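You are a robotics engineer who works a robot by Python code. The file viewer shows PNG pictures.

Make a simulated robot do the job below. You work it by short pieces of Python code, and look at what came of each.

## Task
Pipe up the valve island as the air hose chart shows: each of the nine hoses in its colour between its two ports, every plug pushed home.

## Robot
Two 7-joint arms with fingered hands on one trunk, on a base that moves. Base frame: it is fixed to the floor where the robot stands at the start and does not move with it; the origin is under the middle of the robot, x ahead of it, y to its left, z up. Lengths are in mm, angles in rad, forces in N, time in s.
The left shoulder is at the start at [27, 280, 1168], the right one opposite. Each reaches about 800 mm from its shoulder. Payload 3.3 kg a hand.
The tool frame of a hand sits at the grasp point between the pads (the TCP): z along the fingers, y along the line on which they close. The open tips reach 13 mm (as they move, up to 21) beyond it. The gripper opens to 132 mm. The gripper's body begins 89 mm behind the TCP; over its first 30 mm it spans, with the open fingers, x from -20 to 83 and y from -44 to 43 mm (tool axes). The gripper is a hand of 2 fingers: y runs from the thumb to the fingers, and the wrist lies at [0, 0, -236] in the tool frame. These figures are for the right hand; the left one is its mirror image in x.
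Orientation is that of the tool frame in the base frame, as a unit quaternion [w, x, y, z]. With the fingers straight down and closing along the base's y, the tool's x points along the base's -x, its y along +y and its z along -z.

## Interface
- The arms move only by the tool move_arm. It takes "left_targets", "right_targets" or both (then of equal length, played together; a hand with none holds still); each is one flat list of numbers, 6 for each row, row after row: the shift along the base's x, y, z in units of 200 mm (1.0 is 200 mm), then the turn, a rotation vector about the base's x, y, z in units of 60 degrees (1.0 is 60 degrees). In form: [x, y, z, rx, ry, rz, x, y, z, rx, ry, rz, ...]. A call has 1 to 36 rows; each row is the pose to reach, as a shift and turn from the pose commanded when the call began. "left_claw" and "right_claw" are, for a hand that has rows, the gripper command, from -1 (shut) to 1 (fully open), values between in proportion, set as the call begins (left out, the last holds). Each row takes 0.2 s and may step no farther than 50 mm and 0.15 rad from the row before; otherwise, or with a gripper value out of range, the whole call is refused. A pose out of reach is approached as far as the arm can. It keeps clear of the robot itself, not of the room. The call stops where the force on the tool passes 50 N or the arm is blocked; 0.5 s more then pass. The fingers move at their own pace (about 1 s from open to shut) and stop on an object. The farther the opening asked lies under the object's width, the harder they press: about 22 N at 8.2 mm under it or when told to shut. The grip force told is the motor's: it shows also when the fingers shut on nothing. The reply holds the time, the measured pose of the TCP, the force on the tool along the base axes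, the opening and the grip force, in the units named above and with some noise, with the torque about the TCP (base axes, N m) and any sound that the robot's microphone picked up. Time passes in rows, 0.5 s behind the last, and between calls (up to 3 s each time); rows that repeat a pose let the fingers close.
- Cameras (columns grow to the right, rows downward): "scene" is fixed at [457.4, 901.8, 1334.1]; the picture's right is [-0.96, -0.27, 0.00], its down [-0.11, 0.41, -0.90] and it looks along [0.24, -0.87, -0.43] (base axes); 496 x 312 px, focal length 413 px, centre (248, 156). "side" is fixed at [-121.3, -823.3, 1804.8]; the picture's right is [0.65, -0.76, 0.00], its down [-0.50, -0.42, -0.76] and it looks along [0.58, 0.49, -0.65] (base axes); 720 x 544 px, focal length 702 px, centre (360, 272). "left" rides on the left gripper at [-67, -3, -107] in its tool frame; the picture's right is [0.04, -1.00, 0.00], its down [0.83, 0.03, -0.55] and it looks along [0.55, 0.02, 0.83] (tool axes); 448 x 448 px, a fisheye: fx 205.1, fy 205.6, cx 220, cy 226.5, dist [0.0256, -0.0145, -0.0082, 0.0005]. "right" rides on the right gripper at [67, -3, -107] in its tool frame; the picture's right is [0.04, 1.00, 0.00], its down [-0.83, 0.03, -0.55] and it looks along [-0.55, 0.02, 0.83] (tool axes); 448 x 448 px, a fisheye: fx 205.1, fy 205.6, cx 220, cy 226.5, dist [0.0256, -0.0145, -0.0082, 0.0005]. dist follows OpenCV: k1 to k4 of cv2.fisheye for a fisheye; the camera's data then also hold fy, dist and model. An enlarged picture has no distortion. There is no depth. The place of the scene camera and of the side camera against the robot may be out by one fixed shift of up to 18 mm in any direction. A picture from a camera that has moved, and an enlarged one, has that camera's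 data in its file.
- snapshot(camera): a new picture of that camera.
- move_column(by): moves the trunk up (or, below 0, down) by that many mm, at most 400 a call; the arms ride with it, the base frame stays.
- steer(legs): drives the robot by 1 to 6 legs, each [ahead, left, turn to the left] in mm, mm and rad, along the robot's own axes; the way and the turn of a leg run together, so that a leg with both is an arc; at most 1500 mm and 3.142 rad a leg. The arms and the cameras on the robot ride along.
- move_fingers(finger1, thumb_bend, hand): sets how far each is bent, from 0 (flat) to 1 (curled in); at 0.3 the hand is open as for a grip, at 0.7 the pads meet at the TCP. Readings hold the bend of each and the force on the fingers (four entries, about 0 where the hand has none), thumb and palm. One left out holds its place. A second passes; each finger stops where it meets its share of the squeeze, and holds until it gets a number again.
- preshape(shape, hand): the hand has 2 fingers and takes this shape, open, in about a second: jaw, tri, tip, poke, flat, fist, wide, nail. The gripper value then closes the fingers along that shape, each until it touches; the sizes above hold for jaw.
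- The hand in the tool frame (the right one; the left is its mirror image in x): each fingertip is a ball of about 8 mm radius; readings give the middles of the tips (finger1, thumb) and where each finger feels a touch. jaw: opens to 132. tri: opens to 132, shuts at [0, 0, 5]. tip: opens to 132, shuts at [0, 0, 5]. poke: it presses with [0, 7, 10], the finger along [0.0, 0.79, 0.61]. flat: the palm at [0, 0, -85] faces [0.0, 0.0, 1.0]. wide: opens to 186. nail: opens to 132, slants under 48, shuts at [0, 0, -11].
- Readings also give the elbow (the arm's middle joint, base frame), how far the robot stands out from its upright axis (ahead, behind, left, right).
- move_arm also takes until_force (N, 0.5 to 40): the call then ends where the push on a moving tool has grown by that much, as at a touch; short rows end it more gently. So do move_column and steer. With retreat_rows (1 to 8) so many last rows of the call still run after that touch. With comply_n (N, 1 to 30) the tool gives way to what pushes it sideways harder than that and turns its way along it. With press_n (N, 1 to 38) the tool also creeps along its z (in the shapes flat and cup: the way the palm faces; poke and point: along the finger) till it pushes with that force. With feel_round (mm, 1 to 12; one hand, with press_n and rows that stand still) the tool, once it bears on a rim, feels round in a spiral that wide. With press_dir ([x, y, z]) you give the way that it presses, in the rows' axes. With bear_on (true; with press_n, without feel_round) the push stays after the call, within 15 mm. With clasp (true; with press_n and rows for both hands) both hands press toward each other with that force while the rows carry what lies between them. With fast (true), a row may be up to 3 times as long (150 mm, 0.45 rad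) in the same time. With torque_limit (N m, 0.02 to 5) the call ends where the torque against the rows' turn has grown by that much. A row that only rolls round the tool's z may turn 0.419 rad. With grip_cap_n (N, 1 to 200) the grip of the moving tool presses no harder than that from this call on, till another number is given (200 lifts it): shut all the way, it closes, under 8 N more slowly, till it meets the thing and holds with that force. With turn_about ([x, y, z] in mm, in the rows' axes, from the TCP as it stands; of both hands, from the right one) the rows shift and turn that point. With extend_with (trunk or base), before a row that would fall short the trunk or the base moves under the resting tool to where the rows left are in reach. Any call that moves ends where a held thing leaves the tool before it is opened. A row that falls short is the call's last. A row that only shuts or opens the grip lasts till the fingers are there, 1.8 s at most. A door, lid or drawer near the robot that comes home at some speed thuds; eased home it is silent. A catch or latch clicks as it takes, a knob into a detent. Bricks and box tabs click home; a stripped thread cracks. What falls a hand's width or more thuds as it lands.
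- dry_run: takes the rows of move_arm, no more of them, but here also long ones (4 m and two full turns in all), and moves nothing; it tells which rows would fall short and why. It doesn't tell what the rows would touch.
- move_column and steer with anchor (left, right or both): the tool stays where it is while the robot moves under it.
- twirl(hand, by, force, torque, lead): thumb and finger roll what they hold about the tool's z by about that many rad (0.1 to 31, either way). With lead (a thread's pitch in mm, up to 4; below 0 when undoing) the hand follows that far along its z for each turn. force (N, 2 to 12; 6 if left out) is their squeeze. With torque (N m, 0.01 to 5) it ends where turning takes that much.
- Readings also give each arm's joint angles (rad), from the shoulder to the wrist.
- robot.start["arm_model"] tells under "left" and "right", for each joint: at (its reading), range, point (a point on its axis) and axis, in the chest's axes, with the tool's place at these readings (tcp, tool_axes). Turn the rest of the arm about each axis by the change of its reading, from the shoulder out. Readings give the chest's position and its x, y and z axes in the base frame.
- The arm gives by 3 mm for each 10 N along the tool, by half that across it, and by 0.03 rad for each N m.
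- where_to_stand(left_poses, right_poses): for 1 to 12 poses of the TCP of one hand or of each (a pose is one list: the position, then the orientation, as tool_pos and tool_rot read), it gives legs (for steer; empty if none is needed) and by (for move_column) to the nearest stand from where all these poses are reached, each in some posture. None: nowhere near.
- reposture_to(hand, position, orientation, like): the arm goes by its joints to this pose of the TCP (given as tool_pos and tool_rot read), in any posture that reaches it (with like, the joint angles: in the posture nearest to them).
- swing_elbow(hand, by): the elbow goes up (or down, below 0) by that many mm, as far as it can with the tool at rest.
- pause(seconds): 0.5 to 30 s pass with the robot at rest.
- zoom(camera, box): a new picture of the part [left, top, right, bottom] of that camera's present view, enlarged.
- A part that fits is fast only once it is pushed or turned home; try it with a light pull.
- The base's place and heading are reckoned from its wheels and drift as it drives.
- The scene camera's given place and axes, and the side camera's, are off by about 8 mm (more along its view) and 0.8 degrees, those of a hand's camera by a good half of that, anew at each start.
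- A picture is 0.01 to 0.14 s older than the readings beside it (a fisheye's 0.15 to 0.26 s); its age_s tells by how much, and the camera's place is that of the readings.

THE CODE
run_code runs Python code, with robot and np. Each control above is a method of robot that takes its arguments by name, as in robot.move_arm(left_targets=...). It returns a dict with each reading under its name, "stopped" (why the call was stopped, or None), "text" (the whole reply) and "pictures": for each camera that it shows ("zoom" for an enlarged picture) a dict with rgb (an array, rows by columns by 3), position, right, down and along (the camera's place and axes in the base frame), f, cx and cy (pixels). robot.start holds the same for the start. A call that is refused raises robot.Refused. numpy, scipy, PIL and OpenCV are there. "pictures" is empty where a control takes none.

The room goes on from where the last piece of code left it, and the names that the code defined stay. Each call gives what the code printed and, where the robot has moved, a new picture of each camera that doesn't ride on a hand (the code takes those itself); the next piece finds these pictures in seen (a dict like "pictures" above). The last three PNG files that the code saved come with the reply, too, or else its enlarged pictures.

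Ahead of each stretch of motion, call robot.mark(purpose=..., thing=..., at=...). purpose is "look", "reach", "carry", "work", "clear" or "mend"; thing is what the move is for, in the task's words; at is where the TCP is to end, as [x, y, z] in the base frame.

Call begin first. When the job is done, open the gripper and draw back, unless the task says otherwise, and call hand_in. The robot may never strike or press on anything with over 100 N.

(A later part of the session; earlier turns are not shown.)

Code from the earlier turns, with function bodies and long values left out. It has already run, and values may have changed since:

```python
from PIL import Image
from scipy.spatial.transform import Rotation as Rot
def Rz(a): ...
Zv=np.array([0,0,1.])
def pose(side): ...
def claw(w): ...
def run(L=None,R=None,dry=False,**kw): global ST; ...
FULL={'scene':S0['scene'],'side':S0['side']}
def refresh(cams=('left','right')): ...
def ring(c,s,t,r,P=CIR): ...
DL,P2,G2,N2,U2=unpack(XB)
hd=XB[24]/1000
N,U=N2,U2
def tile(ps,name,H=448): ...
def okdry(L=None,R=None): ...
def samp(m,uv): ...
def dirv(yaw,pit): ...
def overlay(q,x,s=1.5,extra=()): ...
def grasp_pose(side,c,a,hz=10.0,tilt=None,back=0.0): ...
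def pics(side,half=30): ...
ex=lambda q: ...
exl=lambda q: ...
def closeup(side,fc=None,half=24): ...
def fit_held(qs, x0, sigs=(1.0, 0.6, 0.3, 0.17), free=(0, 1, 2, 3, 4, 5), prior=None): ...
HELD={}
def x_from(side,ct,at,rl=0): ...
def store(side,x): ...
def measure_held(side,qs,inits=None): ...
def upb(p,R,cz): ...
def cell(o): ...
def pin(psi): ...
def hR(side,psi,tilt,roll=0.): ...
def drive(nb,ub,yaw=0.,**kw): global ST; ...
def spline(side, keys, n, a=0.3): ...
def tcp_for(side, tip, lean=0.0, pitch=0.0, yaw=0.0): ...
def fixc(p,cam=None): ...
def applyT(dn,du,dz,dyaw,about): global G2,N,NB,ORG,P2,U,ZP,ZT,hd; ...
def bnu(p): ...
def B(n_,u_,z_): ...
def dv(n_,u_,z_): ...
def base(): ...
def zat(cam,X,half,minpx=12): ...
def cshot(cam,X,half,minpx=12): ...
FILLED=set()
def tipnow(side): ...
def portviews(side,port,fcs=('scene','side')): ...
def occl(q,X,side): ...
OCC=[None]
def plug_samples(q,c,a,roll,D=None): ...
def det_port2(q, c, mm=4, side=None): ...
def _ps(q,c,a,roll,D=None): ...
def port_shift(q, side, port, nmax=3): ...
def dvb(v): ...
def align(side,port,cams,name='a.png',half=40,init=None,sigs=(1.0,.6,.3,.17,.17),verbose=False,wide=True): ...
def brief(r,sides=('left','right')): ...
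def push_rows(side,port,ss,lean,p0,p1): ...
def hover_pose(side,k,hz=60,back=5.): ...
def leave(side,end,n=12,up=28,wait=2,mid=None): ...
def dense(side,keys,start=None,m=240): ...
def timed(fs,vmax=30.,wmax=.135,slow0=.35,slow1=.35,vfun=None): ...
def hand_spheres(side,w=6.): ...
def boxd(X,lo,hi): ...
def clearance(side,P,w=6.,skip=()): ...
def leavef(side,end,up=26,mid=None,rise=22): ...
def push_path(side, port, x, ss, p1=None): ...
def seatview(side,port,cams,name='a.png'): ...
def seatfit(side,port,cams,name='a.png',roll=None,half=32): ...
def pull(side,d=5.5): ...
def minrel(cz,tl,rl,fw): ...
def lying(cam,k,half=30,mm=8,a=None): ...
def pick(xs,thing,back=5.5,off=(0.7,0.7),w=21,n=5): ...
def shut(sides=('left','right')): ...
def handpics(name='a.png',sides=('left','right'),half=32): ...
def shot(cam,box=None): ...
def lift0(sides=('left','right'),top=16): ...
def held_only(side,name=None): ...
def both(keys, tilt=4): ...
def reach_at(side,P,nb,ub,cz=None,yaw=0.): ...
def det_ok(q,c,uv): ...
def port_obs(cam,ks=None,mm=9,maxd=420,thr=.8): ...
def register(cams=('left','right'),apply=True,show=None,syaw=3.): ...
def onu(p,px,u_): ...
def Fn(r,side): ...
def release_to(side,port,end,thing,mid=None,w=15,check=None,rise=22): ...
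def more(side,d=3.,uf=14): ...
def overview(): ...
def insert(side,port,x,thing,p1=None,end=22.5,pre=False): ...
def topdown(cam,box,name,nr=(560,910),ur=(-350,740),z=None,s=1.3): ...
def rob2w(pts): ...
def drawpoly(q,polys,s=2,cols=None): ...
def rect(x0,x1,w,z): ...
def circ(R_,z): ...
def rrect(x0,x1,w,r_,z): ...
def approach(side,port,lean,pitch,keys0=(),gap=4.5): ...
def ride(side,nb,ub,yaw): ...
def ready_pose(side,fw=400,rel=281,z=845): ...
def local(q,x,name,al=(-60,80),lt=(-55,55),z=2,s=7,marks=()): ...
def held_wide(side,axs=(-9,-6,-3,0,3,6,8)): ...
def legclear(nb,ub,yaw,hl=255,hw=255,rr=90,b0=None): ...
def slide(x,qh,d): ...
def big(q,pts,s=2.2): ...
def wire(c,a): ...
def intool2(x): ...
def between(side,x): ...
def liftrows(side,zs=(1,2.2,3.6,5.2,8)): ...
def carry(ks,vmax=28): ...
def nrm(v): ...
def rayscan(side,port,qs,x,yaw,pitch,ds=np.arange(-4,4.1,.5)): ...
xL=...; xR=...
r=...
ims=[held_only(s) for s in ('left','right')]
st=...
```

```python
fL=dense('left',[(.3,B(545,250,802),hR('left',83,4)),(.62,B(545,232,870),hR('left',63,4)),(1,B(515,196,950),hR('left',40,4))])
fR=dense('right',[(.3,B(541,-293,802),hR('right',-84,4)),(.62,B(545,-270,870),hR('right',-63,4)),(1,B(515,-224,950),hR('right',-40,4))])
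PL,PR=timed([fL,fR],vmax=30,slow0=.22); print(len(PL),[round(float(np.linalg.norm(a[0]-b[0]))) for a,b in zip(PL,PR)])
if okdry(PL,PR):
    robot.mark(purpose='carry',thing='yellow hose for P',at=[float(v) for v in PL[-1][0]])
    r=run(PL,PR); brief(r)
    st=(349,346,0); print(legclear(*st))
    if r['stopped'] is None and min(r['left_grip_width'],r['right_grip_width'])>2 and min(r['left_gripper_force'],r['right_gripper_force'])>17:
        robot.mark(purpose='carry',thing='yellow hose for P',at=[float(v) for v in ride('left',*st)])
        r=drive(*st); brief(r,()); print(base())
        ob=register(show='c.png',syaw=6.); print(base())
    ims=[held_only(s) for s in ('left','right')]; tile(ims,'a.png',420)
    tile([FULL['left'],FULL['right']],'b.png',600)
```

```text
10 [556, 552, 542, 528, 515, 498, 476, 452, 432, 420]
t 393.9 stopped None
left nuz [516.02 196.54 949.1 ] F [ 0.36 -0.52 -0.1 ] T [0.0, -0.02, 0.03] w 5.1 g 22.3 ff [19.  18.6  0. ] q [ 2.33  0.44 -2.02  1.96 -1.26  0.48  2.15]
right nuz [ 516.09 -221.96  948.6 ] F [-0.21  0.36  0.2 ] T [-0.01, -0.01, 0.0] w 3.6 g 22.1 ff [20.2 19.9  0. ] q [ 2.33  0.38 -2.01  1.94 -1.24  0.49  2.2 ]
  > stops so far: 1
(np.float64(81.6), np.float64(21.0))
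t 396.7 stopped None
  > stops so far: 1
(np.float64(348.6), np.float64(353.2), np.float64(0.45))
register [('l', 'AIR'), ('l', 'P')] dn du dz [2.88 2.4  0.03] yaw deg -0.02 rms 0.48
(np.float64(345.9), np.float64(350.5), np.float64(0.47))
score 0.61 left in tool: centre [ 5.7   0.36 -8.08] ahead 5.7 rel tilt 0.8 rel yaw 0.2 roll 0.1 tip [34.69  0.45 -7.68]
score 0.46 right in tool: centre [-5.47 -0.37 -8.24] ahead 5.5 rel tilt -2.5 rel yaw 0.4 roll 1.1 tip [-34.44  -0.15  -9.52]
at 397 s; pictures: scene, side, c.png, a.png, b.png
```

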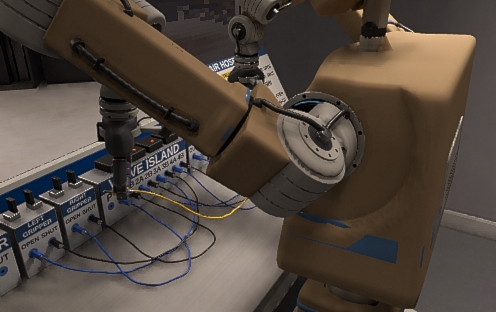

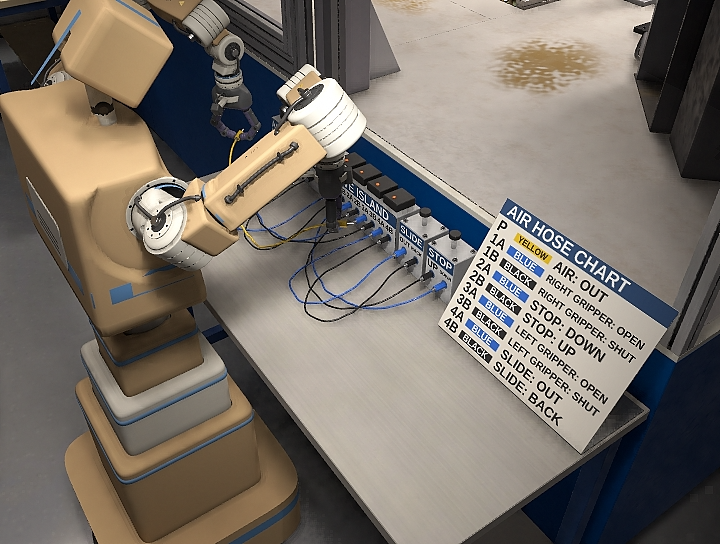

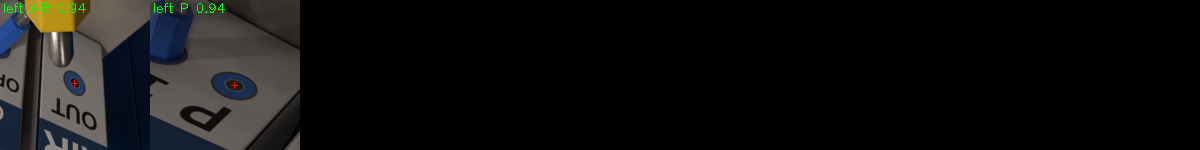

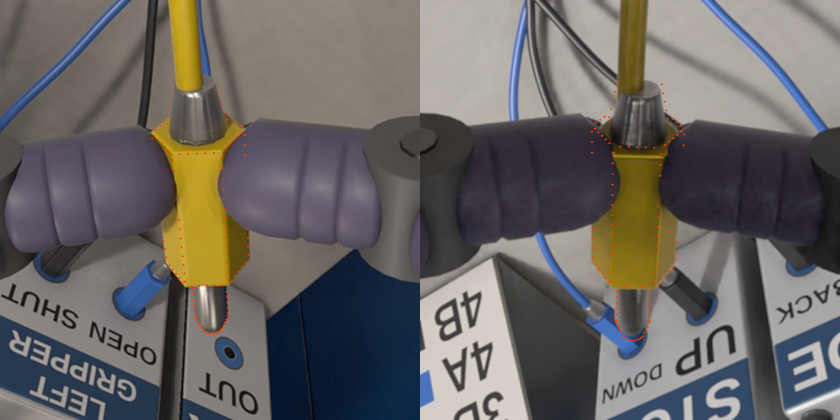

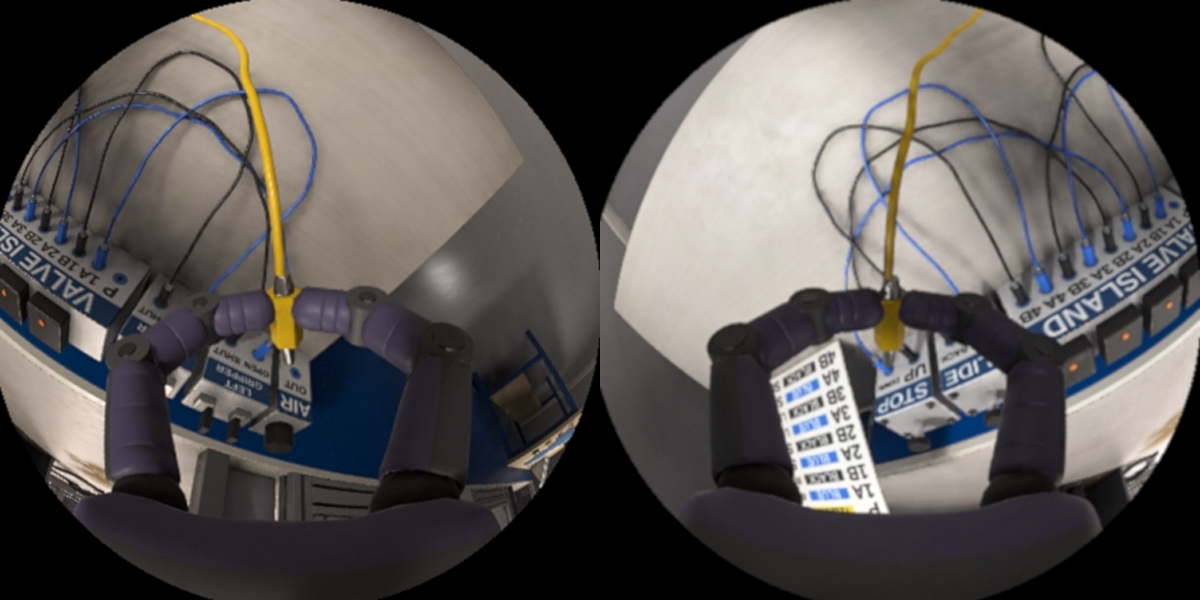

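```python
HELD['left']=(np.array([5.7,.3,-8.2]),nrm([1,.002,.012]),0.5)
fL,gL=approach('left','AIR',1,3,gap=5.5)
fR=dense('right',[(.9,B(752,362,938),hR('right',-26,4)),(1,B(754,368,937),hR('right',-25,4))])
PL,PR=timed([fL,fR],vmax=28,slow1=.2); print(len(PL),clearance('left',PL),clearance('right',PR),[round(float(np.linalg.norm(a[0]-b[0]))) for a,b in zip(PL,PR)])
if okdry(PL+[tcp_for('left',P2['AIR']+N*22,1,3)],PR+PR[-1:]):
    robot.mark(purpose='carry',thing='yellow hose plug to AIR OUT',at=[float(v) for v in gL[0]])
    r=run(PL,PR); brief(r)
    x,qs=align('left','AIR',['left','scene'],'a.png',half=36,verbose=True)
```

```text
13 {'box': (24.8, 12), 'plug': (17.5, 12)} {} [415, 406, 395, 386, 378, 373, 372, 377, 385, 392, 390, 388, 388]
right hand would fall short: row 9, 10, 11, 12, 13, 14 (row 9: the arm would meet the robot's body; short by 3.0 mm and 0.0 rad; no clear posture reaches the last pose from here; it does with the base 71.0 mm ahead and 71.0 to the left; it does with the tool turned by [0.262, 0.017, 0.017] rad about the base axes; with extend_with the robot looks for a place from which the rows are in reach)
left fingertips at the last pose, as now bent (base frame): [[1054.0, 425.0, 812.0], [1060.0, 446.0, 812.0]]
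right fingertips at the last pose, as now bent (base frame): [[836.0, 148.0, 947.0], [822.0, 132.0, 947.0]]
at 397 s; pictures: scene, side
```

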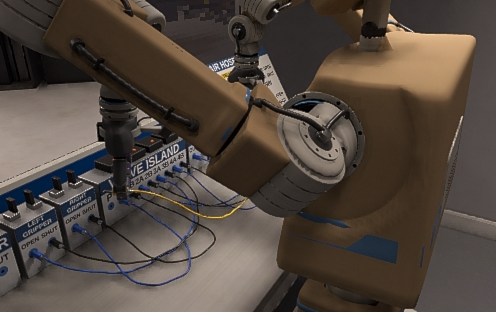

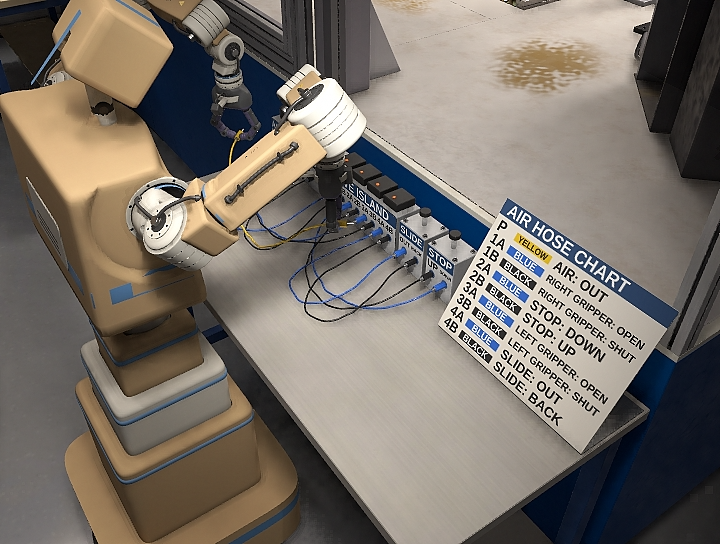

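```python
fR=dense('right',[(.9,B(758,296,908),hR('right',-38,4)),(1,B(760,302,905),hR('right',-38,4))])
PL,PR=timed([fL,fR],vmax=28,slow1=.2); print(len(PL),clearance('left',PL),clearance('right',PR),[round(float(np.linalg.norm(a[0]-b[0]))) for a,b in zip(PL,PR)])
if okdry(PL+[tcp_for('left',P2['AIR']+N*22,1,3)],PR+PR[-1:]):
    robot.mark(purpose='carry',thing='yellow hose plug to AIR OUT',at=[float(v) for v in gL[0]])
    r=run(PL,PR); brief(r)
    x,qs=align('left','AIR',['left','scene'],'a.png',half=36,verbose=True)
```

```text
12 {'box': (24.8, 11), 'plug': (17.5, 11)} {} [419, 416, 414, 414, 416, 419, 427, 436, 445, 442, 439, 438]
t 400.0 stopped None
left nuz [865.11 714.76 799.4 ] F [ 0.25 -0.87  0.  ] T [0.0, 0.01, -0.03] w 5.5 g 22.0 ff [20.4 20.   0.1] q [ 1.84  0.51 -2.22  1.09 -1.09  0.39  0.63]
right nuz [758.93 303.2  903.  ] F [-0.47 -0.55  0.2 ] T [0.03, 0.0, 0.03] w 3.7 g 22.3 ff [20.3 20.1  0. ] q [ 2.15 -0.14 -2.02  1.42 -1.18  0.53  2.21]
  > stops so far: 1
[('left', [('AIR', [2.38, -0.6], 0.78)]), ('scene', [('AIR', [0.37, 0.29], 0.69)])]
    0.489 tip-port [-6.69 -2.36 -0.52] yaw -0.1 pitch 2.6
    0.483 tip-port [-6.66 -2.39 -0.59] yaw -0.2 pitch 2.5
    0.483 tip-port [-6.65 -2.39 -0.58] yaw -0.2 pitch 2.5
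    0.483 tip-port [-6.62 -2.4  -0.59] yaw -0.2 pitch 2.6
    0.482 tip-port [-6.63 -2.4  -0.63] yaw -0.2 pitch 2.5
    0.482 tip-port [-6.56 -2.43 -0.65] yaw -0.2 pitch 2.5
    0.482 tip-port [-6.7  -2.41 -0.56] yaw -0.4 pitch 2.4
left in tool: centre [  4.38   2.8  -10.4 ] ahead 4.4 rel tilt 1.4 rel yaw 0.1 roll -0.5 tip [33.37  2.85 -9.71]
at 400 s; pictures: scene, side, a.png
```

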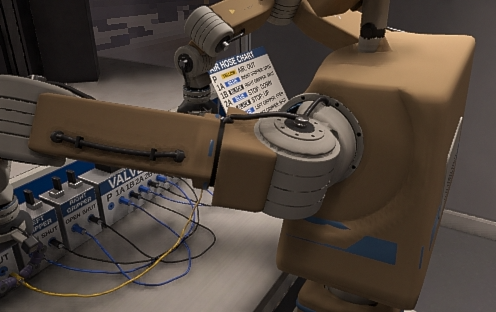

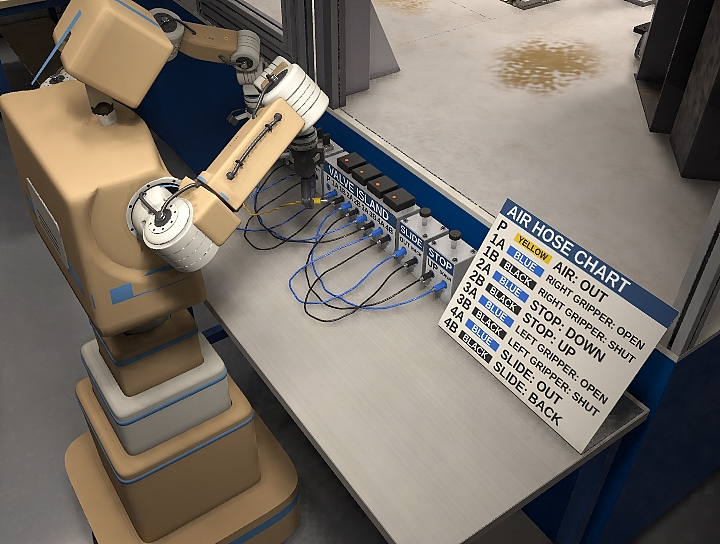

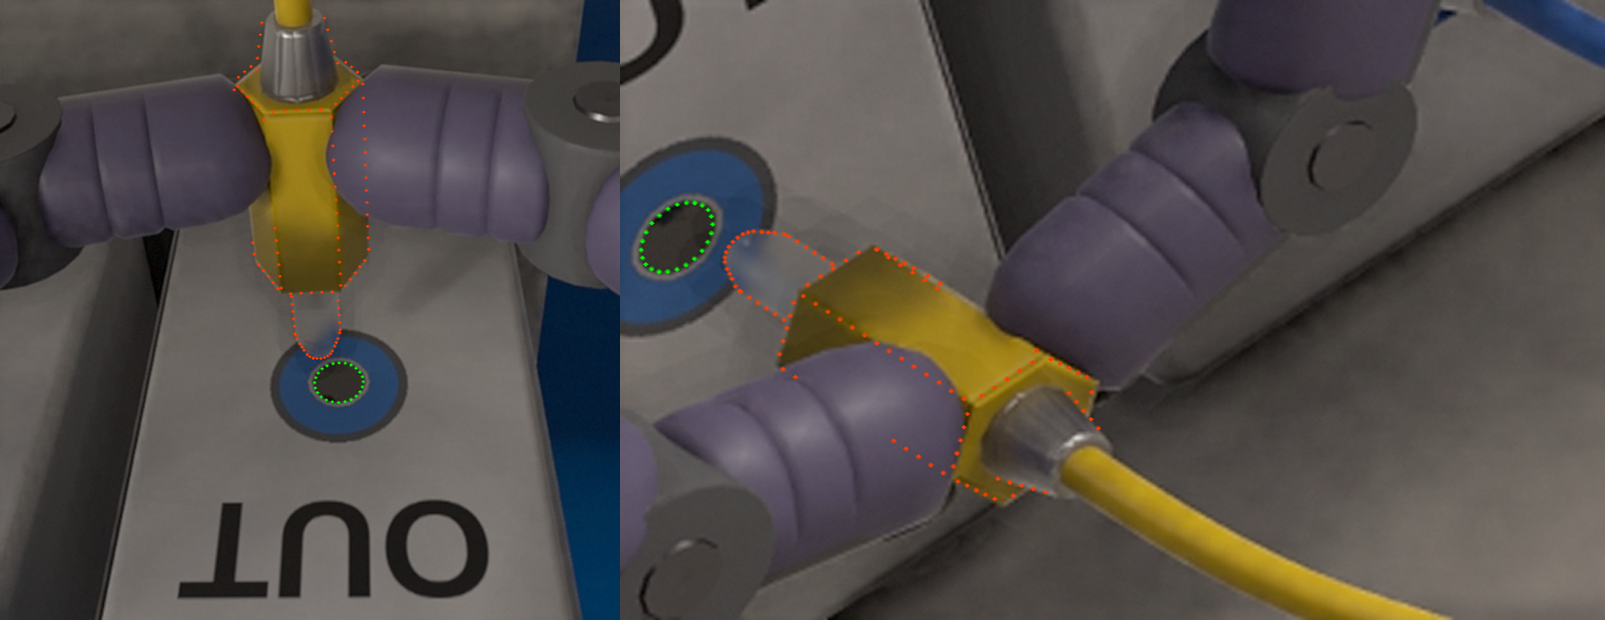

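```python
r=insert('left','AIR',x,'yellow hose plug into AIR OUT',pre=True); print(r.get('snap'),r.get('pull'))
seatview('left','AIR',['left','scene'])
```

```text
{'box': (5.5, 1), 'knob': (19.4, 1), 'plug': (16.6, 0)}
t 401.3 stopped None
left nuz [874.22 716.72 800.8 ] F [-2.72  1.52  0.1 ] T [0.03, 0.0, 0.05] w 5.5 g 21.3 ff [20.3 21.1  0. ] q [ 1.82  0.46 -2.25  0.97 -1.09  0.45  0.59]
  > stops so far: 1
t 403.0 stopped None
left nuz [889.65 716.93 801.8 ] F [-15.38   0.     2.7 ] T [-0.04, -0.1, 0.01] w 5.5 g 21.9 ff [25.  24.   0.1] q [ 1.77  0.35 -2.28  0.73 -1.12  0.56  0.48]
  > heard: snap
  > stops so far: 1
t 403.9 stopped None
left nuz [889.19 716.7  802.2 ] F [3.63 1.6  0.59] T [0.01, 0.07, 0.02] w 5.2 g 22.2 ff [22.8 24.8  0. ] q [ 1.78  0.39 -2.24  0.81 -1.13  0.5   0.5 ]
  > stops so far: 1
True 3.6310177772005328
at 404 s; pictures: scene, side, a.png
```

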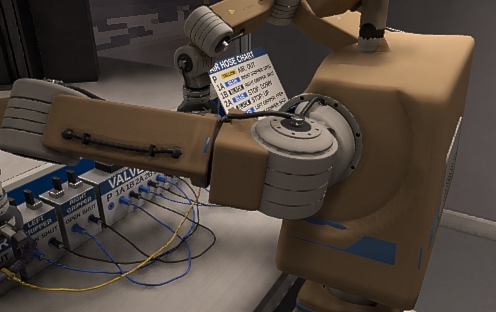

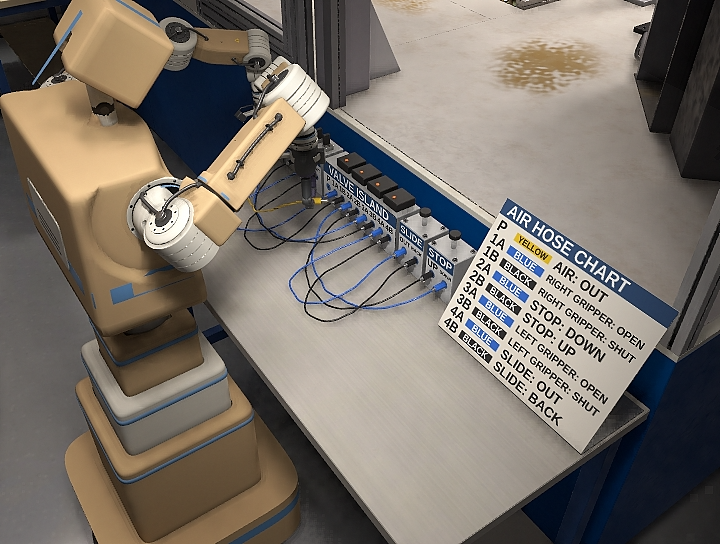

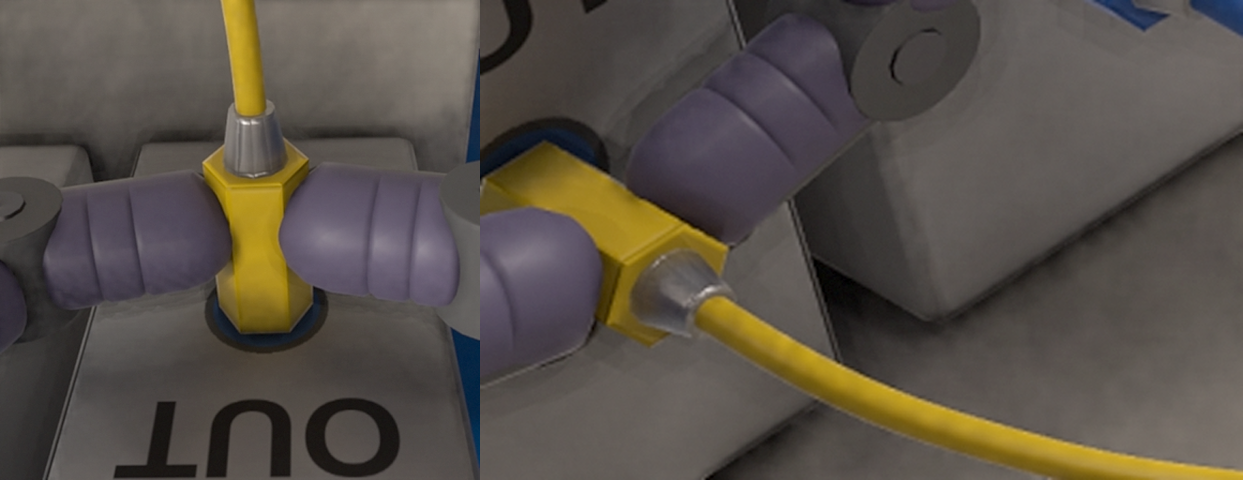

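```python
nb,ub,_=base()
e=(B(nb+335,ub+300,925),hR('left',30,4))
r=release_to('left','AIR',e,'yellow hose plug in AIR OUT',w=22,rise=0)
st=(281,425,41); print(legclear(*st))
b0=base()
for t in (0,.25,.5,.75,1): print(t,reach_at('right',pose('right'),b0[0]+(st[0]-b0[0])*t,b0[1]+(st[1]-b0[1])*t,yaw=b0[2]+(st[2]-b0[2])*t))
print(bnu(ride('left',*st)))
```

```text
13 {'box': (5.1, 1), 'knob': (18.5, 1), 'plug': (11.1, 0)}
t 408.6 stopped None
left nuz [677.33 650.82 924.9 ] F [0.91 0.47 1.3 ] T [0.02, 0.01, 0.0] w 20.9 g 0.0 ff [0.1 0.  0. ] q [ 2.43  0.75 -2.15  2.27 -1.24  0.37  1.94]
  > stops so far: 1
(np.float64(38.0), np.float64(15.0))
0 (0.0, 0.25, 1.37)
0.25 (0.0, 0.25, 1.65)
0.5 (0.0, 0.22, 1.9)
0.75 (0.0, 0.16, 2.13)
1 (0.0, 0.05, 2.32)
[337.25 869.2  924.9 ]
at 409 s; pictures: scene, side
```

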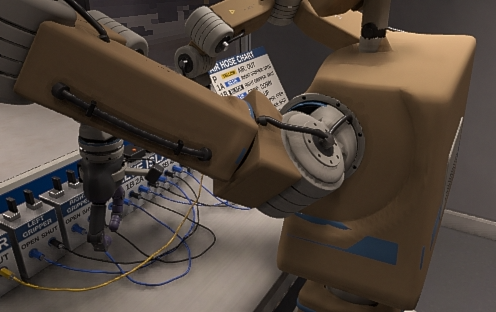

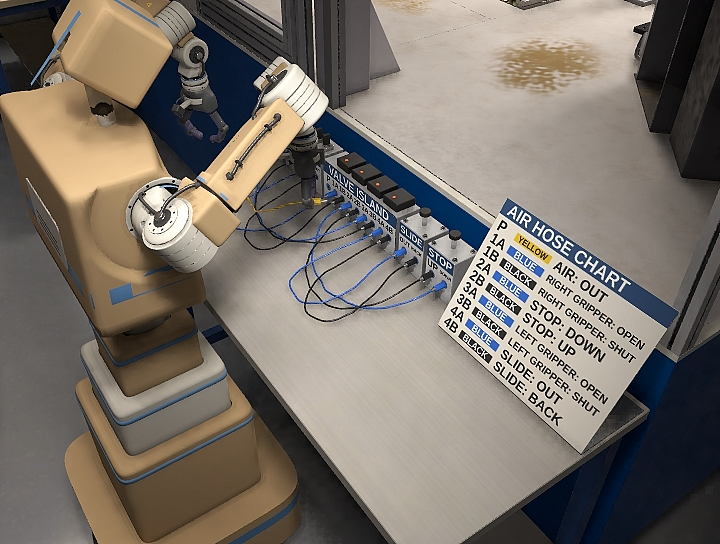

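```python
st=(287,432,37); print(legclear(*st),reach_at('right',pose('right'),*st[:2],yaw=st[2]),[reach_at('right',tcp_for('right',P2['P']+N*s,13,3.5),*st[:2],yaw=st[2]) for s in (-5,22)])
robot.mark(purpose='carry',thing='yellow hose plug to P',at=[float(v) for v in pose('right')[0]])
r=drive(*st,anchor='right'); brief(r); print(base())
refresh(('right',)); tile([FULL['right'],held_only('right')],'b.png',700)
ob=register(cams=('right',),show='a.png',syaw=3.,apply=False)
```

```text
(np.float64(34.3), np.float64(15.1)) (0.0, 0.09, 2.27) [(0.0, 0.13, 0.95), (0.0, 0.1, 0.59)]
t 414.2 stopped None
left nuz [374.21 868.71 924.6 ] F [-0.62 -0.38 -0.2 ] T [-0.01, -0.03, 0.02] w 20.9 g 0.0 ff [0.1 0.  0.1] q [ 2.43  0.75 -2.15  2.26 -1.24  0.38  1.93]
right nuz [759.56 303.9  903.5 ] F [-0.03  0.82  0.  ] T [-0.03, -0.02, 0.0] w 3.7 g 21.4 ff [20.6 20.4  0. ] q [ 2.43  1.04 -2.2   2.29 -1.45  0.31  2.45]
  > stops so far: 1
(np.float64(289.2), np.float64(432.2), np.float64(36.63))
score 0.49 right in tool: centre [-6.32 -0.52 -8.23] ahead 6.3 rel tilt 0.5 rel yaw -0.2 roll -0.9 tip [-35.32  -0.63  -7.98]
register [('r', 'P')] dn du dz [-1.58  4.3  -0.02] yaw deg 0.0 rms 0.53
at 414 s; pictures: scene, side, b.png, a.png
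```

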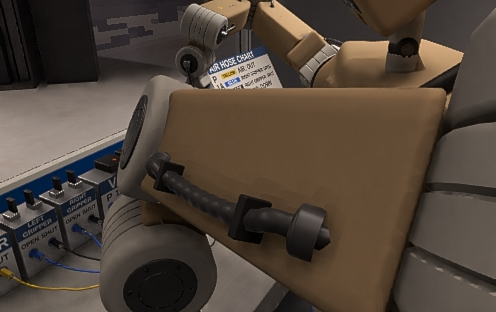

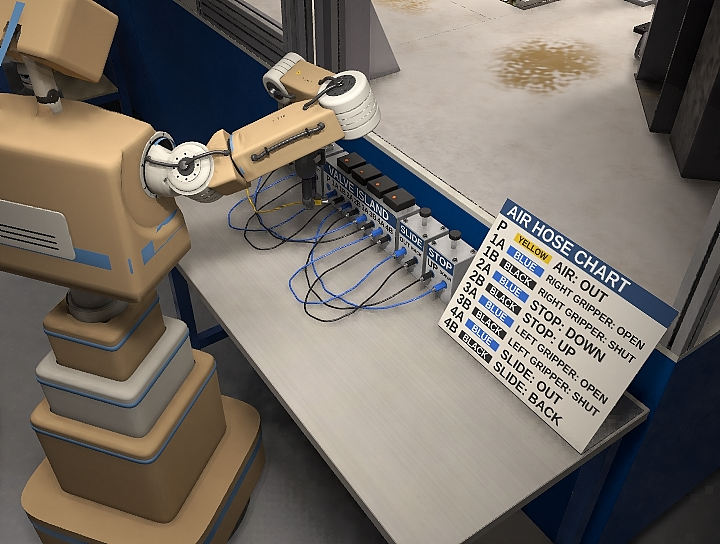

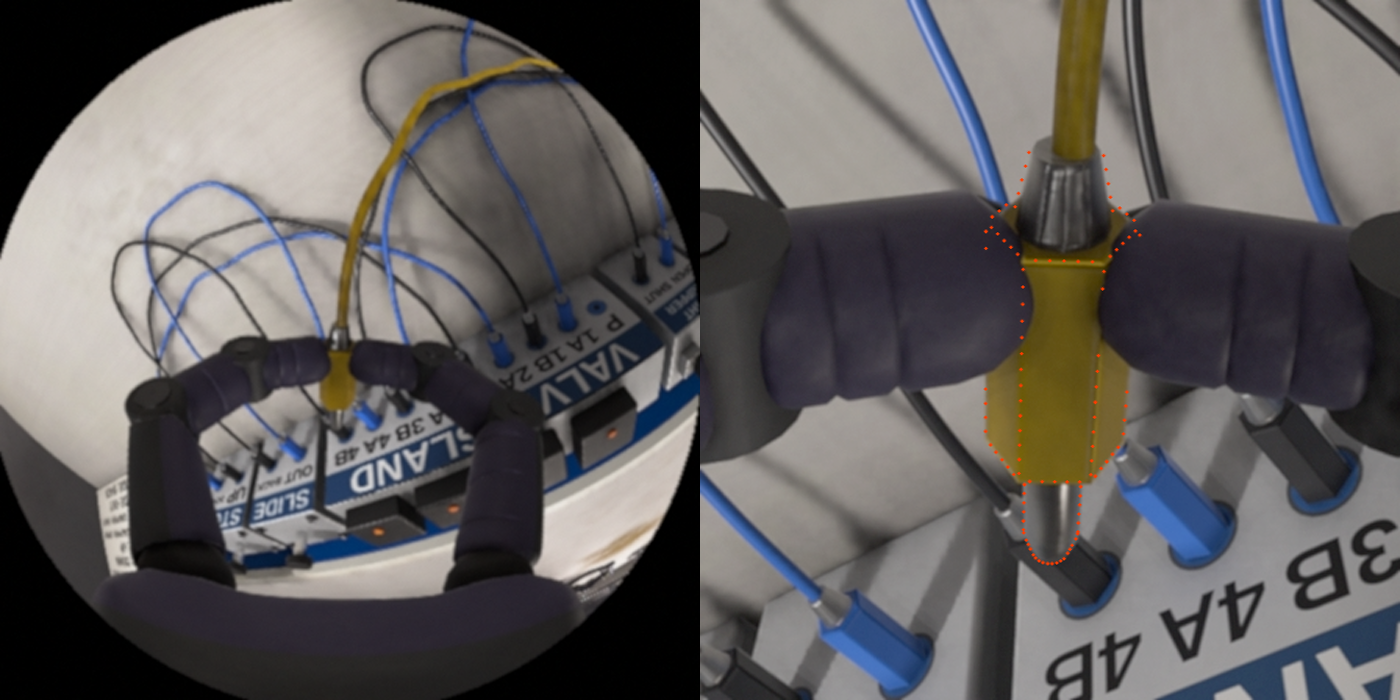

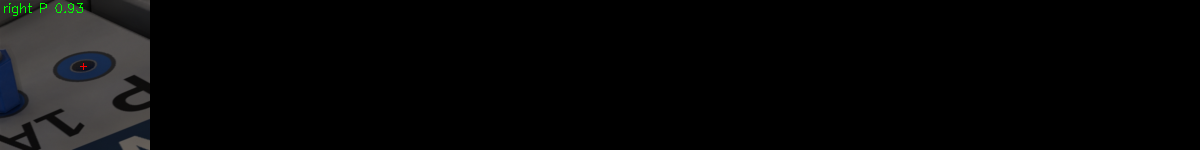

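```python
applyT(-1.8,4.9,0,0,P2['P']); print(base())
HELD['right']=(np.array([-6.0,-.45,-8.3]),nrm([-1,-.003,.012]),0.)
g=tcp_for('right',P2['P']-N*6,13.3,3.8); p0,R0=pose('right')
Rk=lambda k: Rot.from_rotvec(Rot.from_matrix(g[1]@R0.T).as_rotvec()*k).as_matrix()@R0
fR,gR=approach('right','P',13.3,3.8,keys0=[(.5,B(800,425,864),Rk(.72))],gap=6)
PR=timed([fR],vmax=28,slow1=.2)[0]; print(len(PR),clearance('right',PR),clearance('right',[tcp_for('right',P2['P']+N*16.5,13.3,3.8)],4))
if okdry(None,PR+[tcp_for('right',P2['P']+N*22,13.3,3.8)]):
    robot.mark(purpose='carry',thing='yellow hose plug to P',at=[float(v) for v in gR[0]])
    r=run(None,PR); brief(r,('right',))
    x,qs=align('right','P',['right','side'],'a.png',half=36,verbose=True)
```

```text
(np.float64(291.0), np.float64(427.3), np.float64(36.63))
11 {'box': (23.6, 10), 'plug': (7.1, 10)} {'box': (1.6, 0), 'valve': (14.9, 0), 'knob': (21.4, 0), 'plug': (1.3, 0)}
t 416.8 stopped None
right nuz [863.14 455.49 801.6 ] F [-0.29 -0.08  0.2 ] T [-0.04, -0.03, -0.01] w 3.7 g 21.3 ff [20.6 20.4  0. ] q [ 1.91  0.23 -2.4   1.18 -1.2   0.46  1.53]
  > stops so far: 1
[('right', [('P', [1.57, -0.2], 0.71)]), ('side', [('P', [0.33, 0.27], 0.6)])]
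    0.353 tip-port [-5.78 -1.1  -0.01] yaw 0.3 pitch 2.4
    0.351 tip-port [-5.14 -1.36 -0.84] yaw -0.5 pitch 2.2
    0.331 tip-port [-5.18 -1.14  0.31] yaw -0.2 pitch 3.4
    0.33 tip-port [-5.2  -1.16  0.18] yaw -0.2 pitch 3.2
    0.295 tip-port [-10.34  -0.15   1.8 ] yaw 0.4 pitch -2.5
    0.257 tip-port [-7.15  1.73  3.11] yaw 5.1 pitch 7.3
    0.247 tip-port [-9.46  1.23 -0.79] yaw 5.4 pitch -2.7
right in tool: centre [-7.17 -2.35 -8.34] ahead 7.2 rel tilt 1.7 rel yaw 0.6 roll -2.1 tip [-36.16  -2.05  -7.48]
at 417 s; pictures: scene, side, a.png
```

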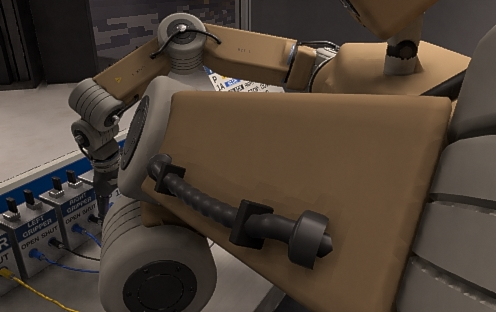

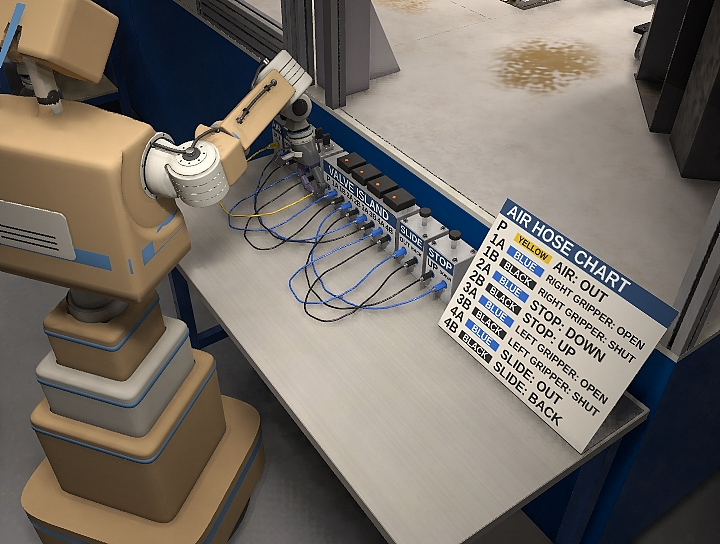

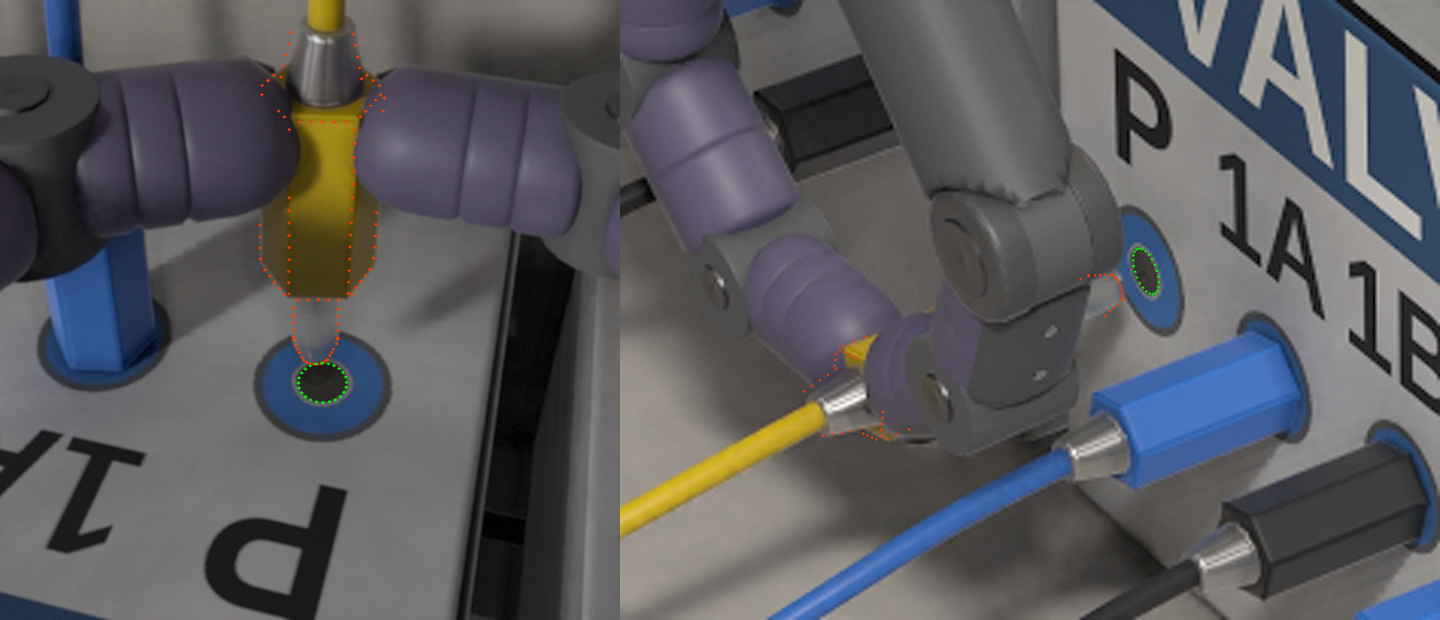

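```python
qh,qf=qs
y=x.copy(); y[3]=np.degrees(hd)-.1; y[4]=3.4; y[:3]=P2['P']+dv(-5.2,-1.15,0.25)-29*dirv(*np.radians(y[3:5]))
qz=dict(zat('side',P2['P']-N*24,26,8)); qz['position']=qf['position']
pts=[(wire(P2['1B']-N*13,N),(255,0,0)),(wire(P2['1A']-N*13,N),(255,0,0)),(wire(y[:3],dirv(*np.radians(y[3:5]))),(0,255,255))]
Image.fromarray(big(qz,pts)).save('a.png'); OCC[0]='right'; tile([overlay(qh,y,extra=[ring(P2['P'],U,Zv,3.3)])],'b.png',700); OCC[0]=None
```

```text
at 417 s; pictures: a.png, b.png
```

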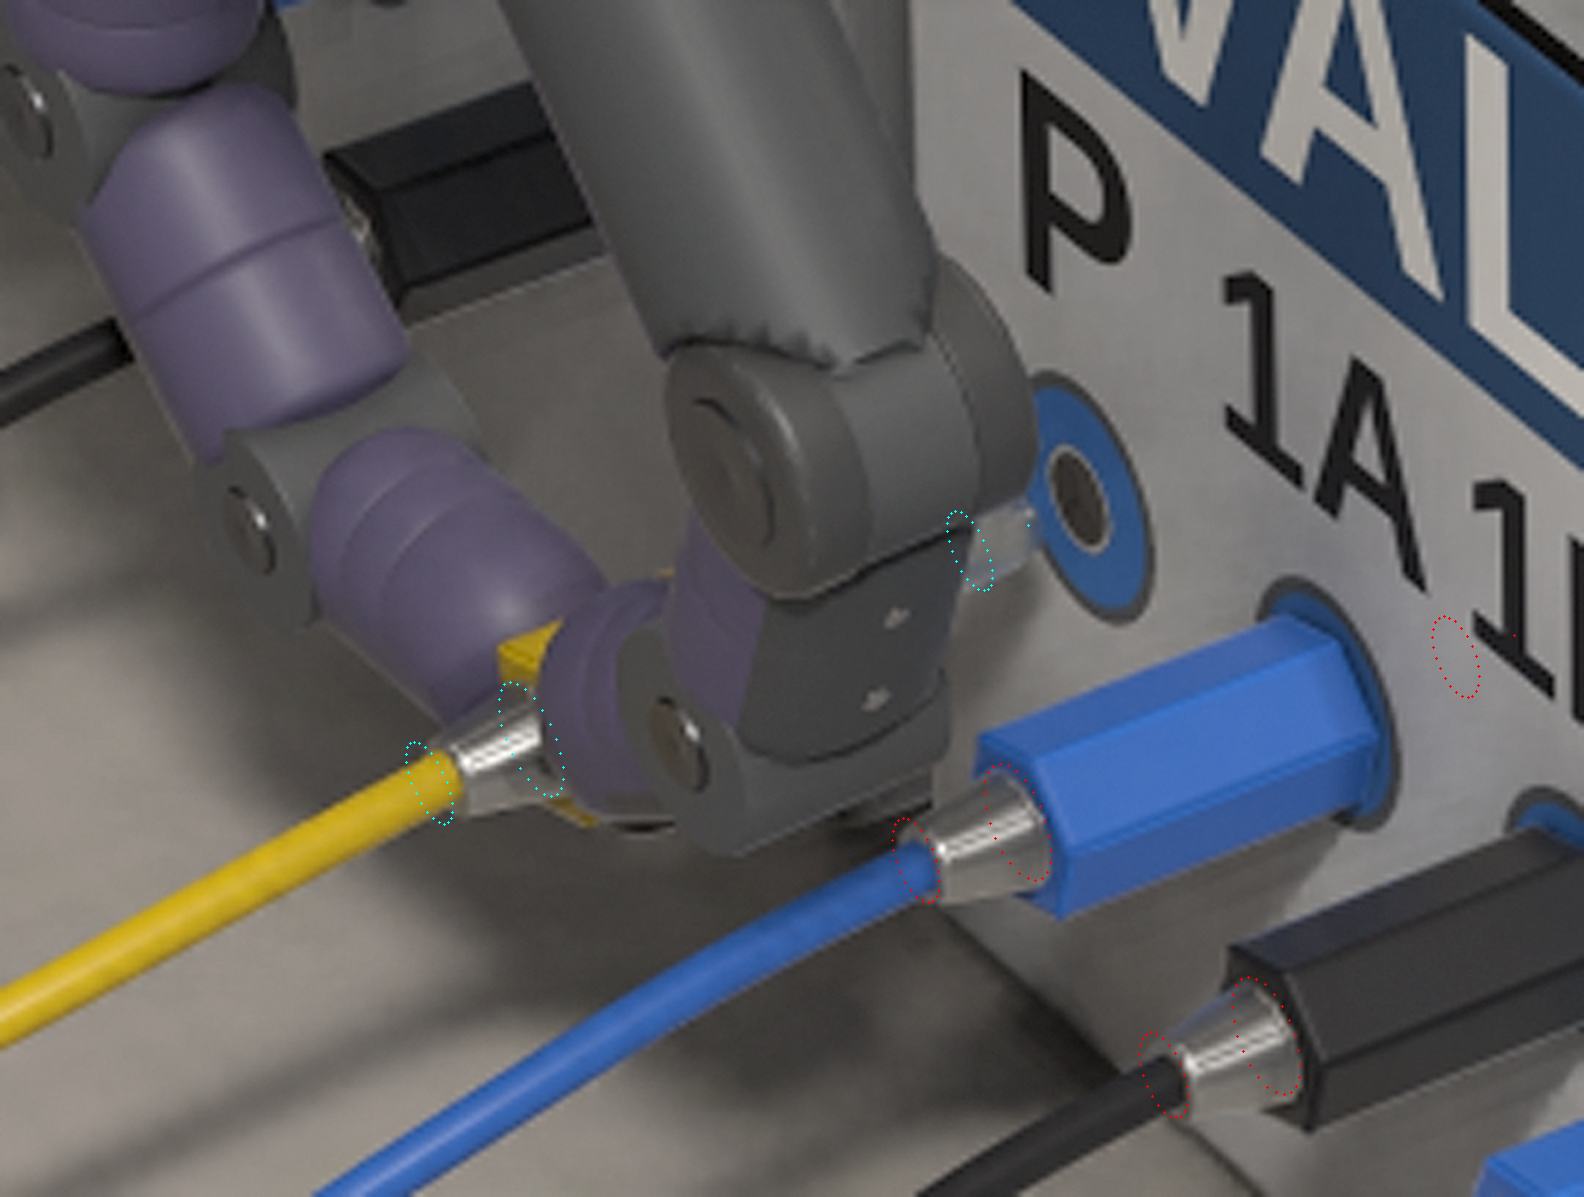

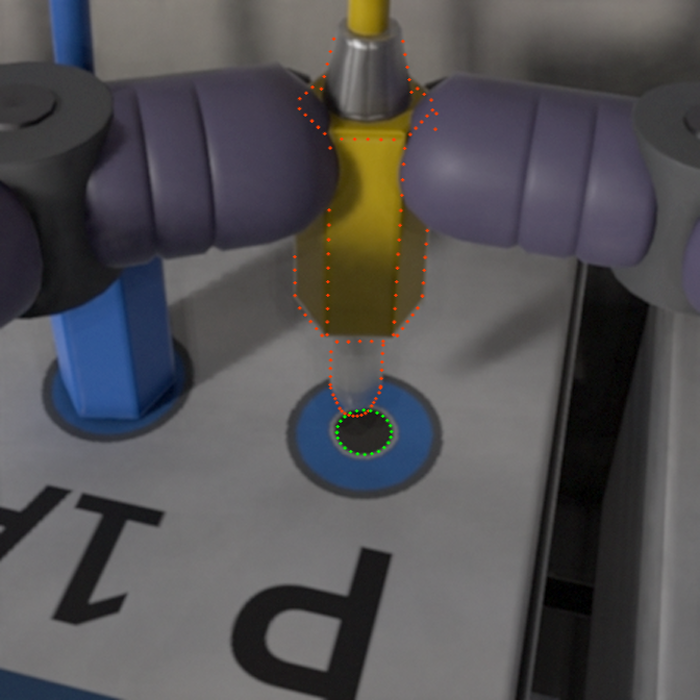

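```python
y[:3]+=dv(0,0,-0.35); store('right',y)
r=insert('right','P',y,'yellow hose plug into P',pre=True); print(r.get('snap'),r.get('pull'))
seatview('right','P',['right','side'])
```

```text
right in tool: centre [-7.73 -2.06 -7.74] ahead 7.7 rel tilt 0.8 rel yaw -0.0 roll -2.2 tip [-36.73  -2.07  -7.34]
{'box': (3.5, 1), 'valve': (16.6, 1), 'knob': (22.7, 1), 'plug': (2.3, 0)}
t 418.0 stopped None
right nuz [873.02 456.93 801.9 ] F [-2.09 -1.42 -2.  ] T [0.0, 0.06, -0.05] w 3.1 g 22.2 ff [20.8 21.4  0.1] q [ 1.89  0.2  -2.42  1.1  -1.2   0.5   1.49]
  > stops so far: 1
t 419.6 stopped None
right nuz [885.92 457.99 802.7 ] F [-18.73  -2.5   -0.6 ] T [0.0, -0.08, -0.04] w 2.6 g 22.0 ff [20.4 23.7  0. ] q [ 1.84  0.17 -2.42  0.94 -1.25  0.53  1.37]
  > heard: snap
  > stops so far: 1
t 420.5 stopped None
right nuz [885.26 457.39 803.5 ] F [ 3.27 -0.53  0.11] T [0.05, 0.07, 0.0] w 2.6 g 22.5 ff [21.8 21.8  0.1] q [ 1.86  0.2  -2.39  1.   -1.25  0.48  1.4 ]
  > stops so far: 1
True 3.268092791528216
at 421 s; pictures: scene, side, a.png
```

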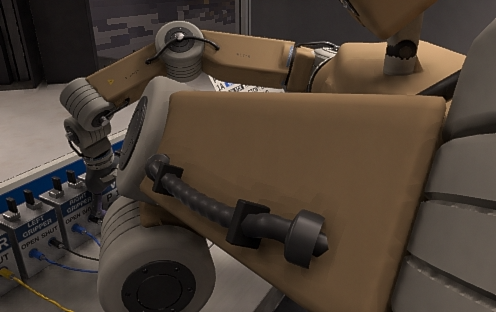

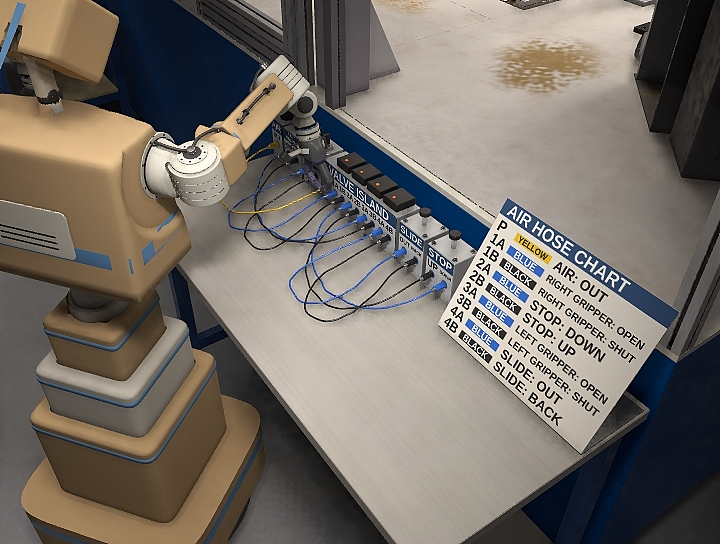

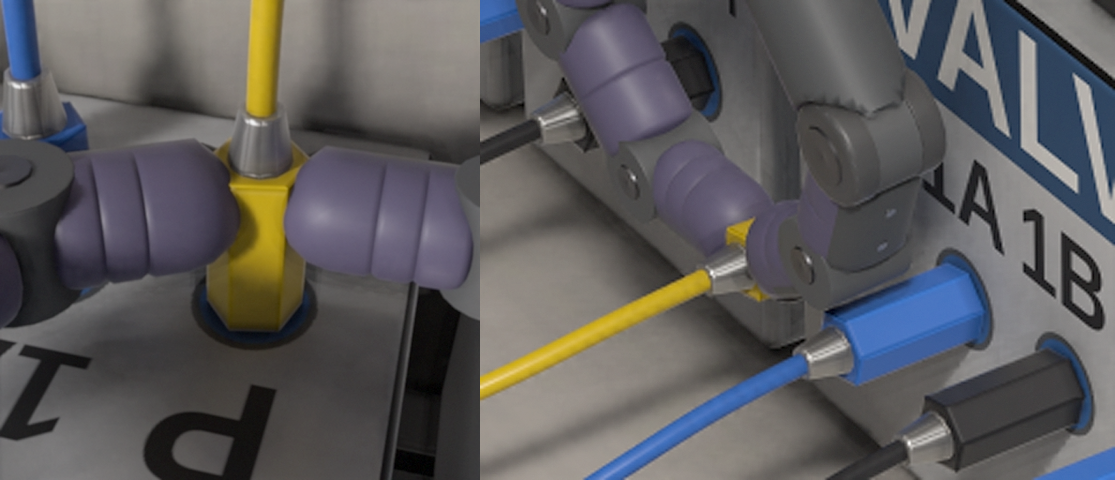

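```python
FILLED.add('P'); nb,ub,yw=base(); d=Rz(np.radians(yw))@np.array([325,-250,0])
e=(B(nb+d[0],ub+d[1],945),hR('right',yw-35,4)); print(bnu(e[0]))
f=leavef('right',e,mid=B(812,458,893)); P=timed([f])[0]
k=next(i for i,(p,R) in enumerate(P) if bnu(p)[0]<835 and p[2]>868)+1
P1_=[pose('right')]*2+P[:k]; P2_=P[k:]; print(len(P1_),len(P2_),clearance('right',P1_,15,skip=['P']),clearance('right',P2_,100,skip=['P']))
if okdry(None,P1_+P2_):
    robot.mark(purpose='clear',thing='yellow hose plug in P',at=[float(v) for v in e[0]])
    r=run(None,P1_,right_claw=claw(15)); brief(r,('right',))
    if r['stopped'] is None:
        r=run([pose('left')]*len(P2_),P2_,left_claw=0.6,right_claw=0.6); brief(r)
refresh(('right','left','scene','side')); tile([FULL['right']],'a.png',900)
```

```text
[701.28 420.48 945.  ]
6 6 {'box': (3.8, 1), 'valve': (16.8, 0), 'knob': (22.9, 1), 'plug': (-0.8, 0)} {}
t 423.4 stopped None
right nuz [827.2  459.43 877.8 ] F [-0.22  0.04  0.2 ] T [0.06, 0.02, 0.03] w 15.8 g 0.0 ff [0.1 0.  0. ] q [ 2.09  0.35 -2.21  1.48 -1.33  0.42  1.64]
  > stops so far: 1
t 425.1 stopped None
left nuz [376.59 865.43 923.9 ] F [-0.11 -0.34  0.4 ] T [0.01, -0.02, -0.03] w 105.9 g 0.0 ff [0.1 0.1 0. ] q [ 2.43  0.75 -2.15  2.26 -1.24  0.38  1.93]
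right nuz [701.45 421.6  945.1 ] F [-0.15  0.17  0.7 ] T [0.02, -0.02, -0.01] w 104.8 g 0.0 ff [0.  0.1 0. ] q [ 2.44  0.6  -2.05  2.26 -1.21  0.46  2.2 ]
  > stops so far: 1
at 425 s; pictures: scene, side, a.png
```

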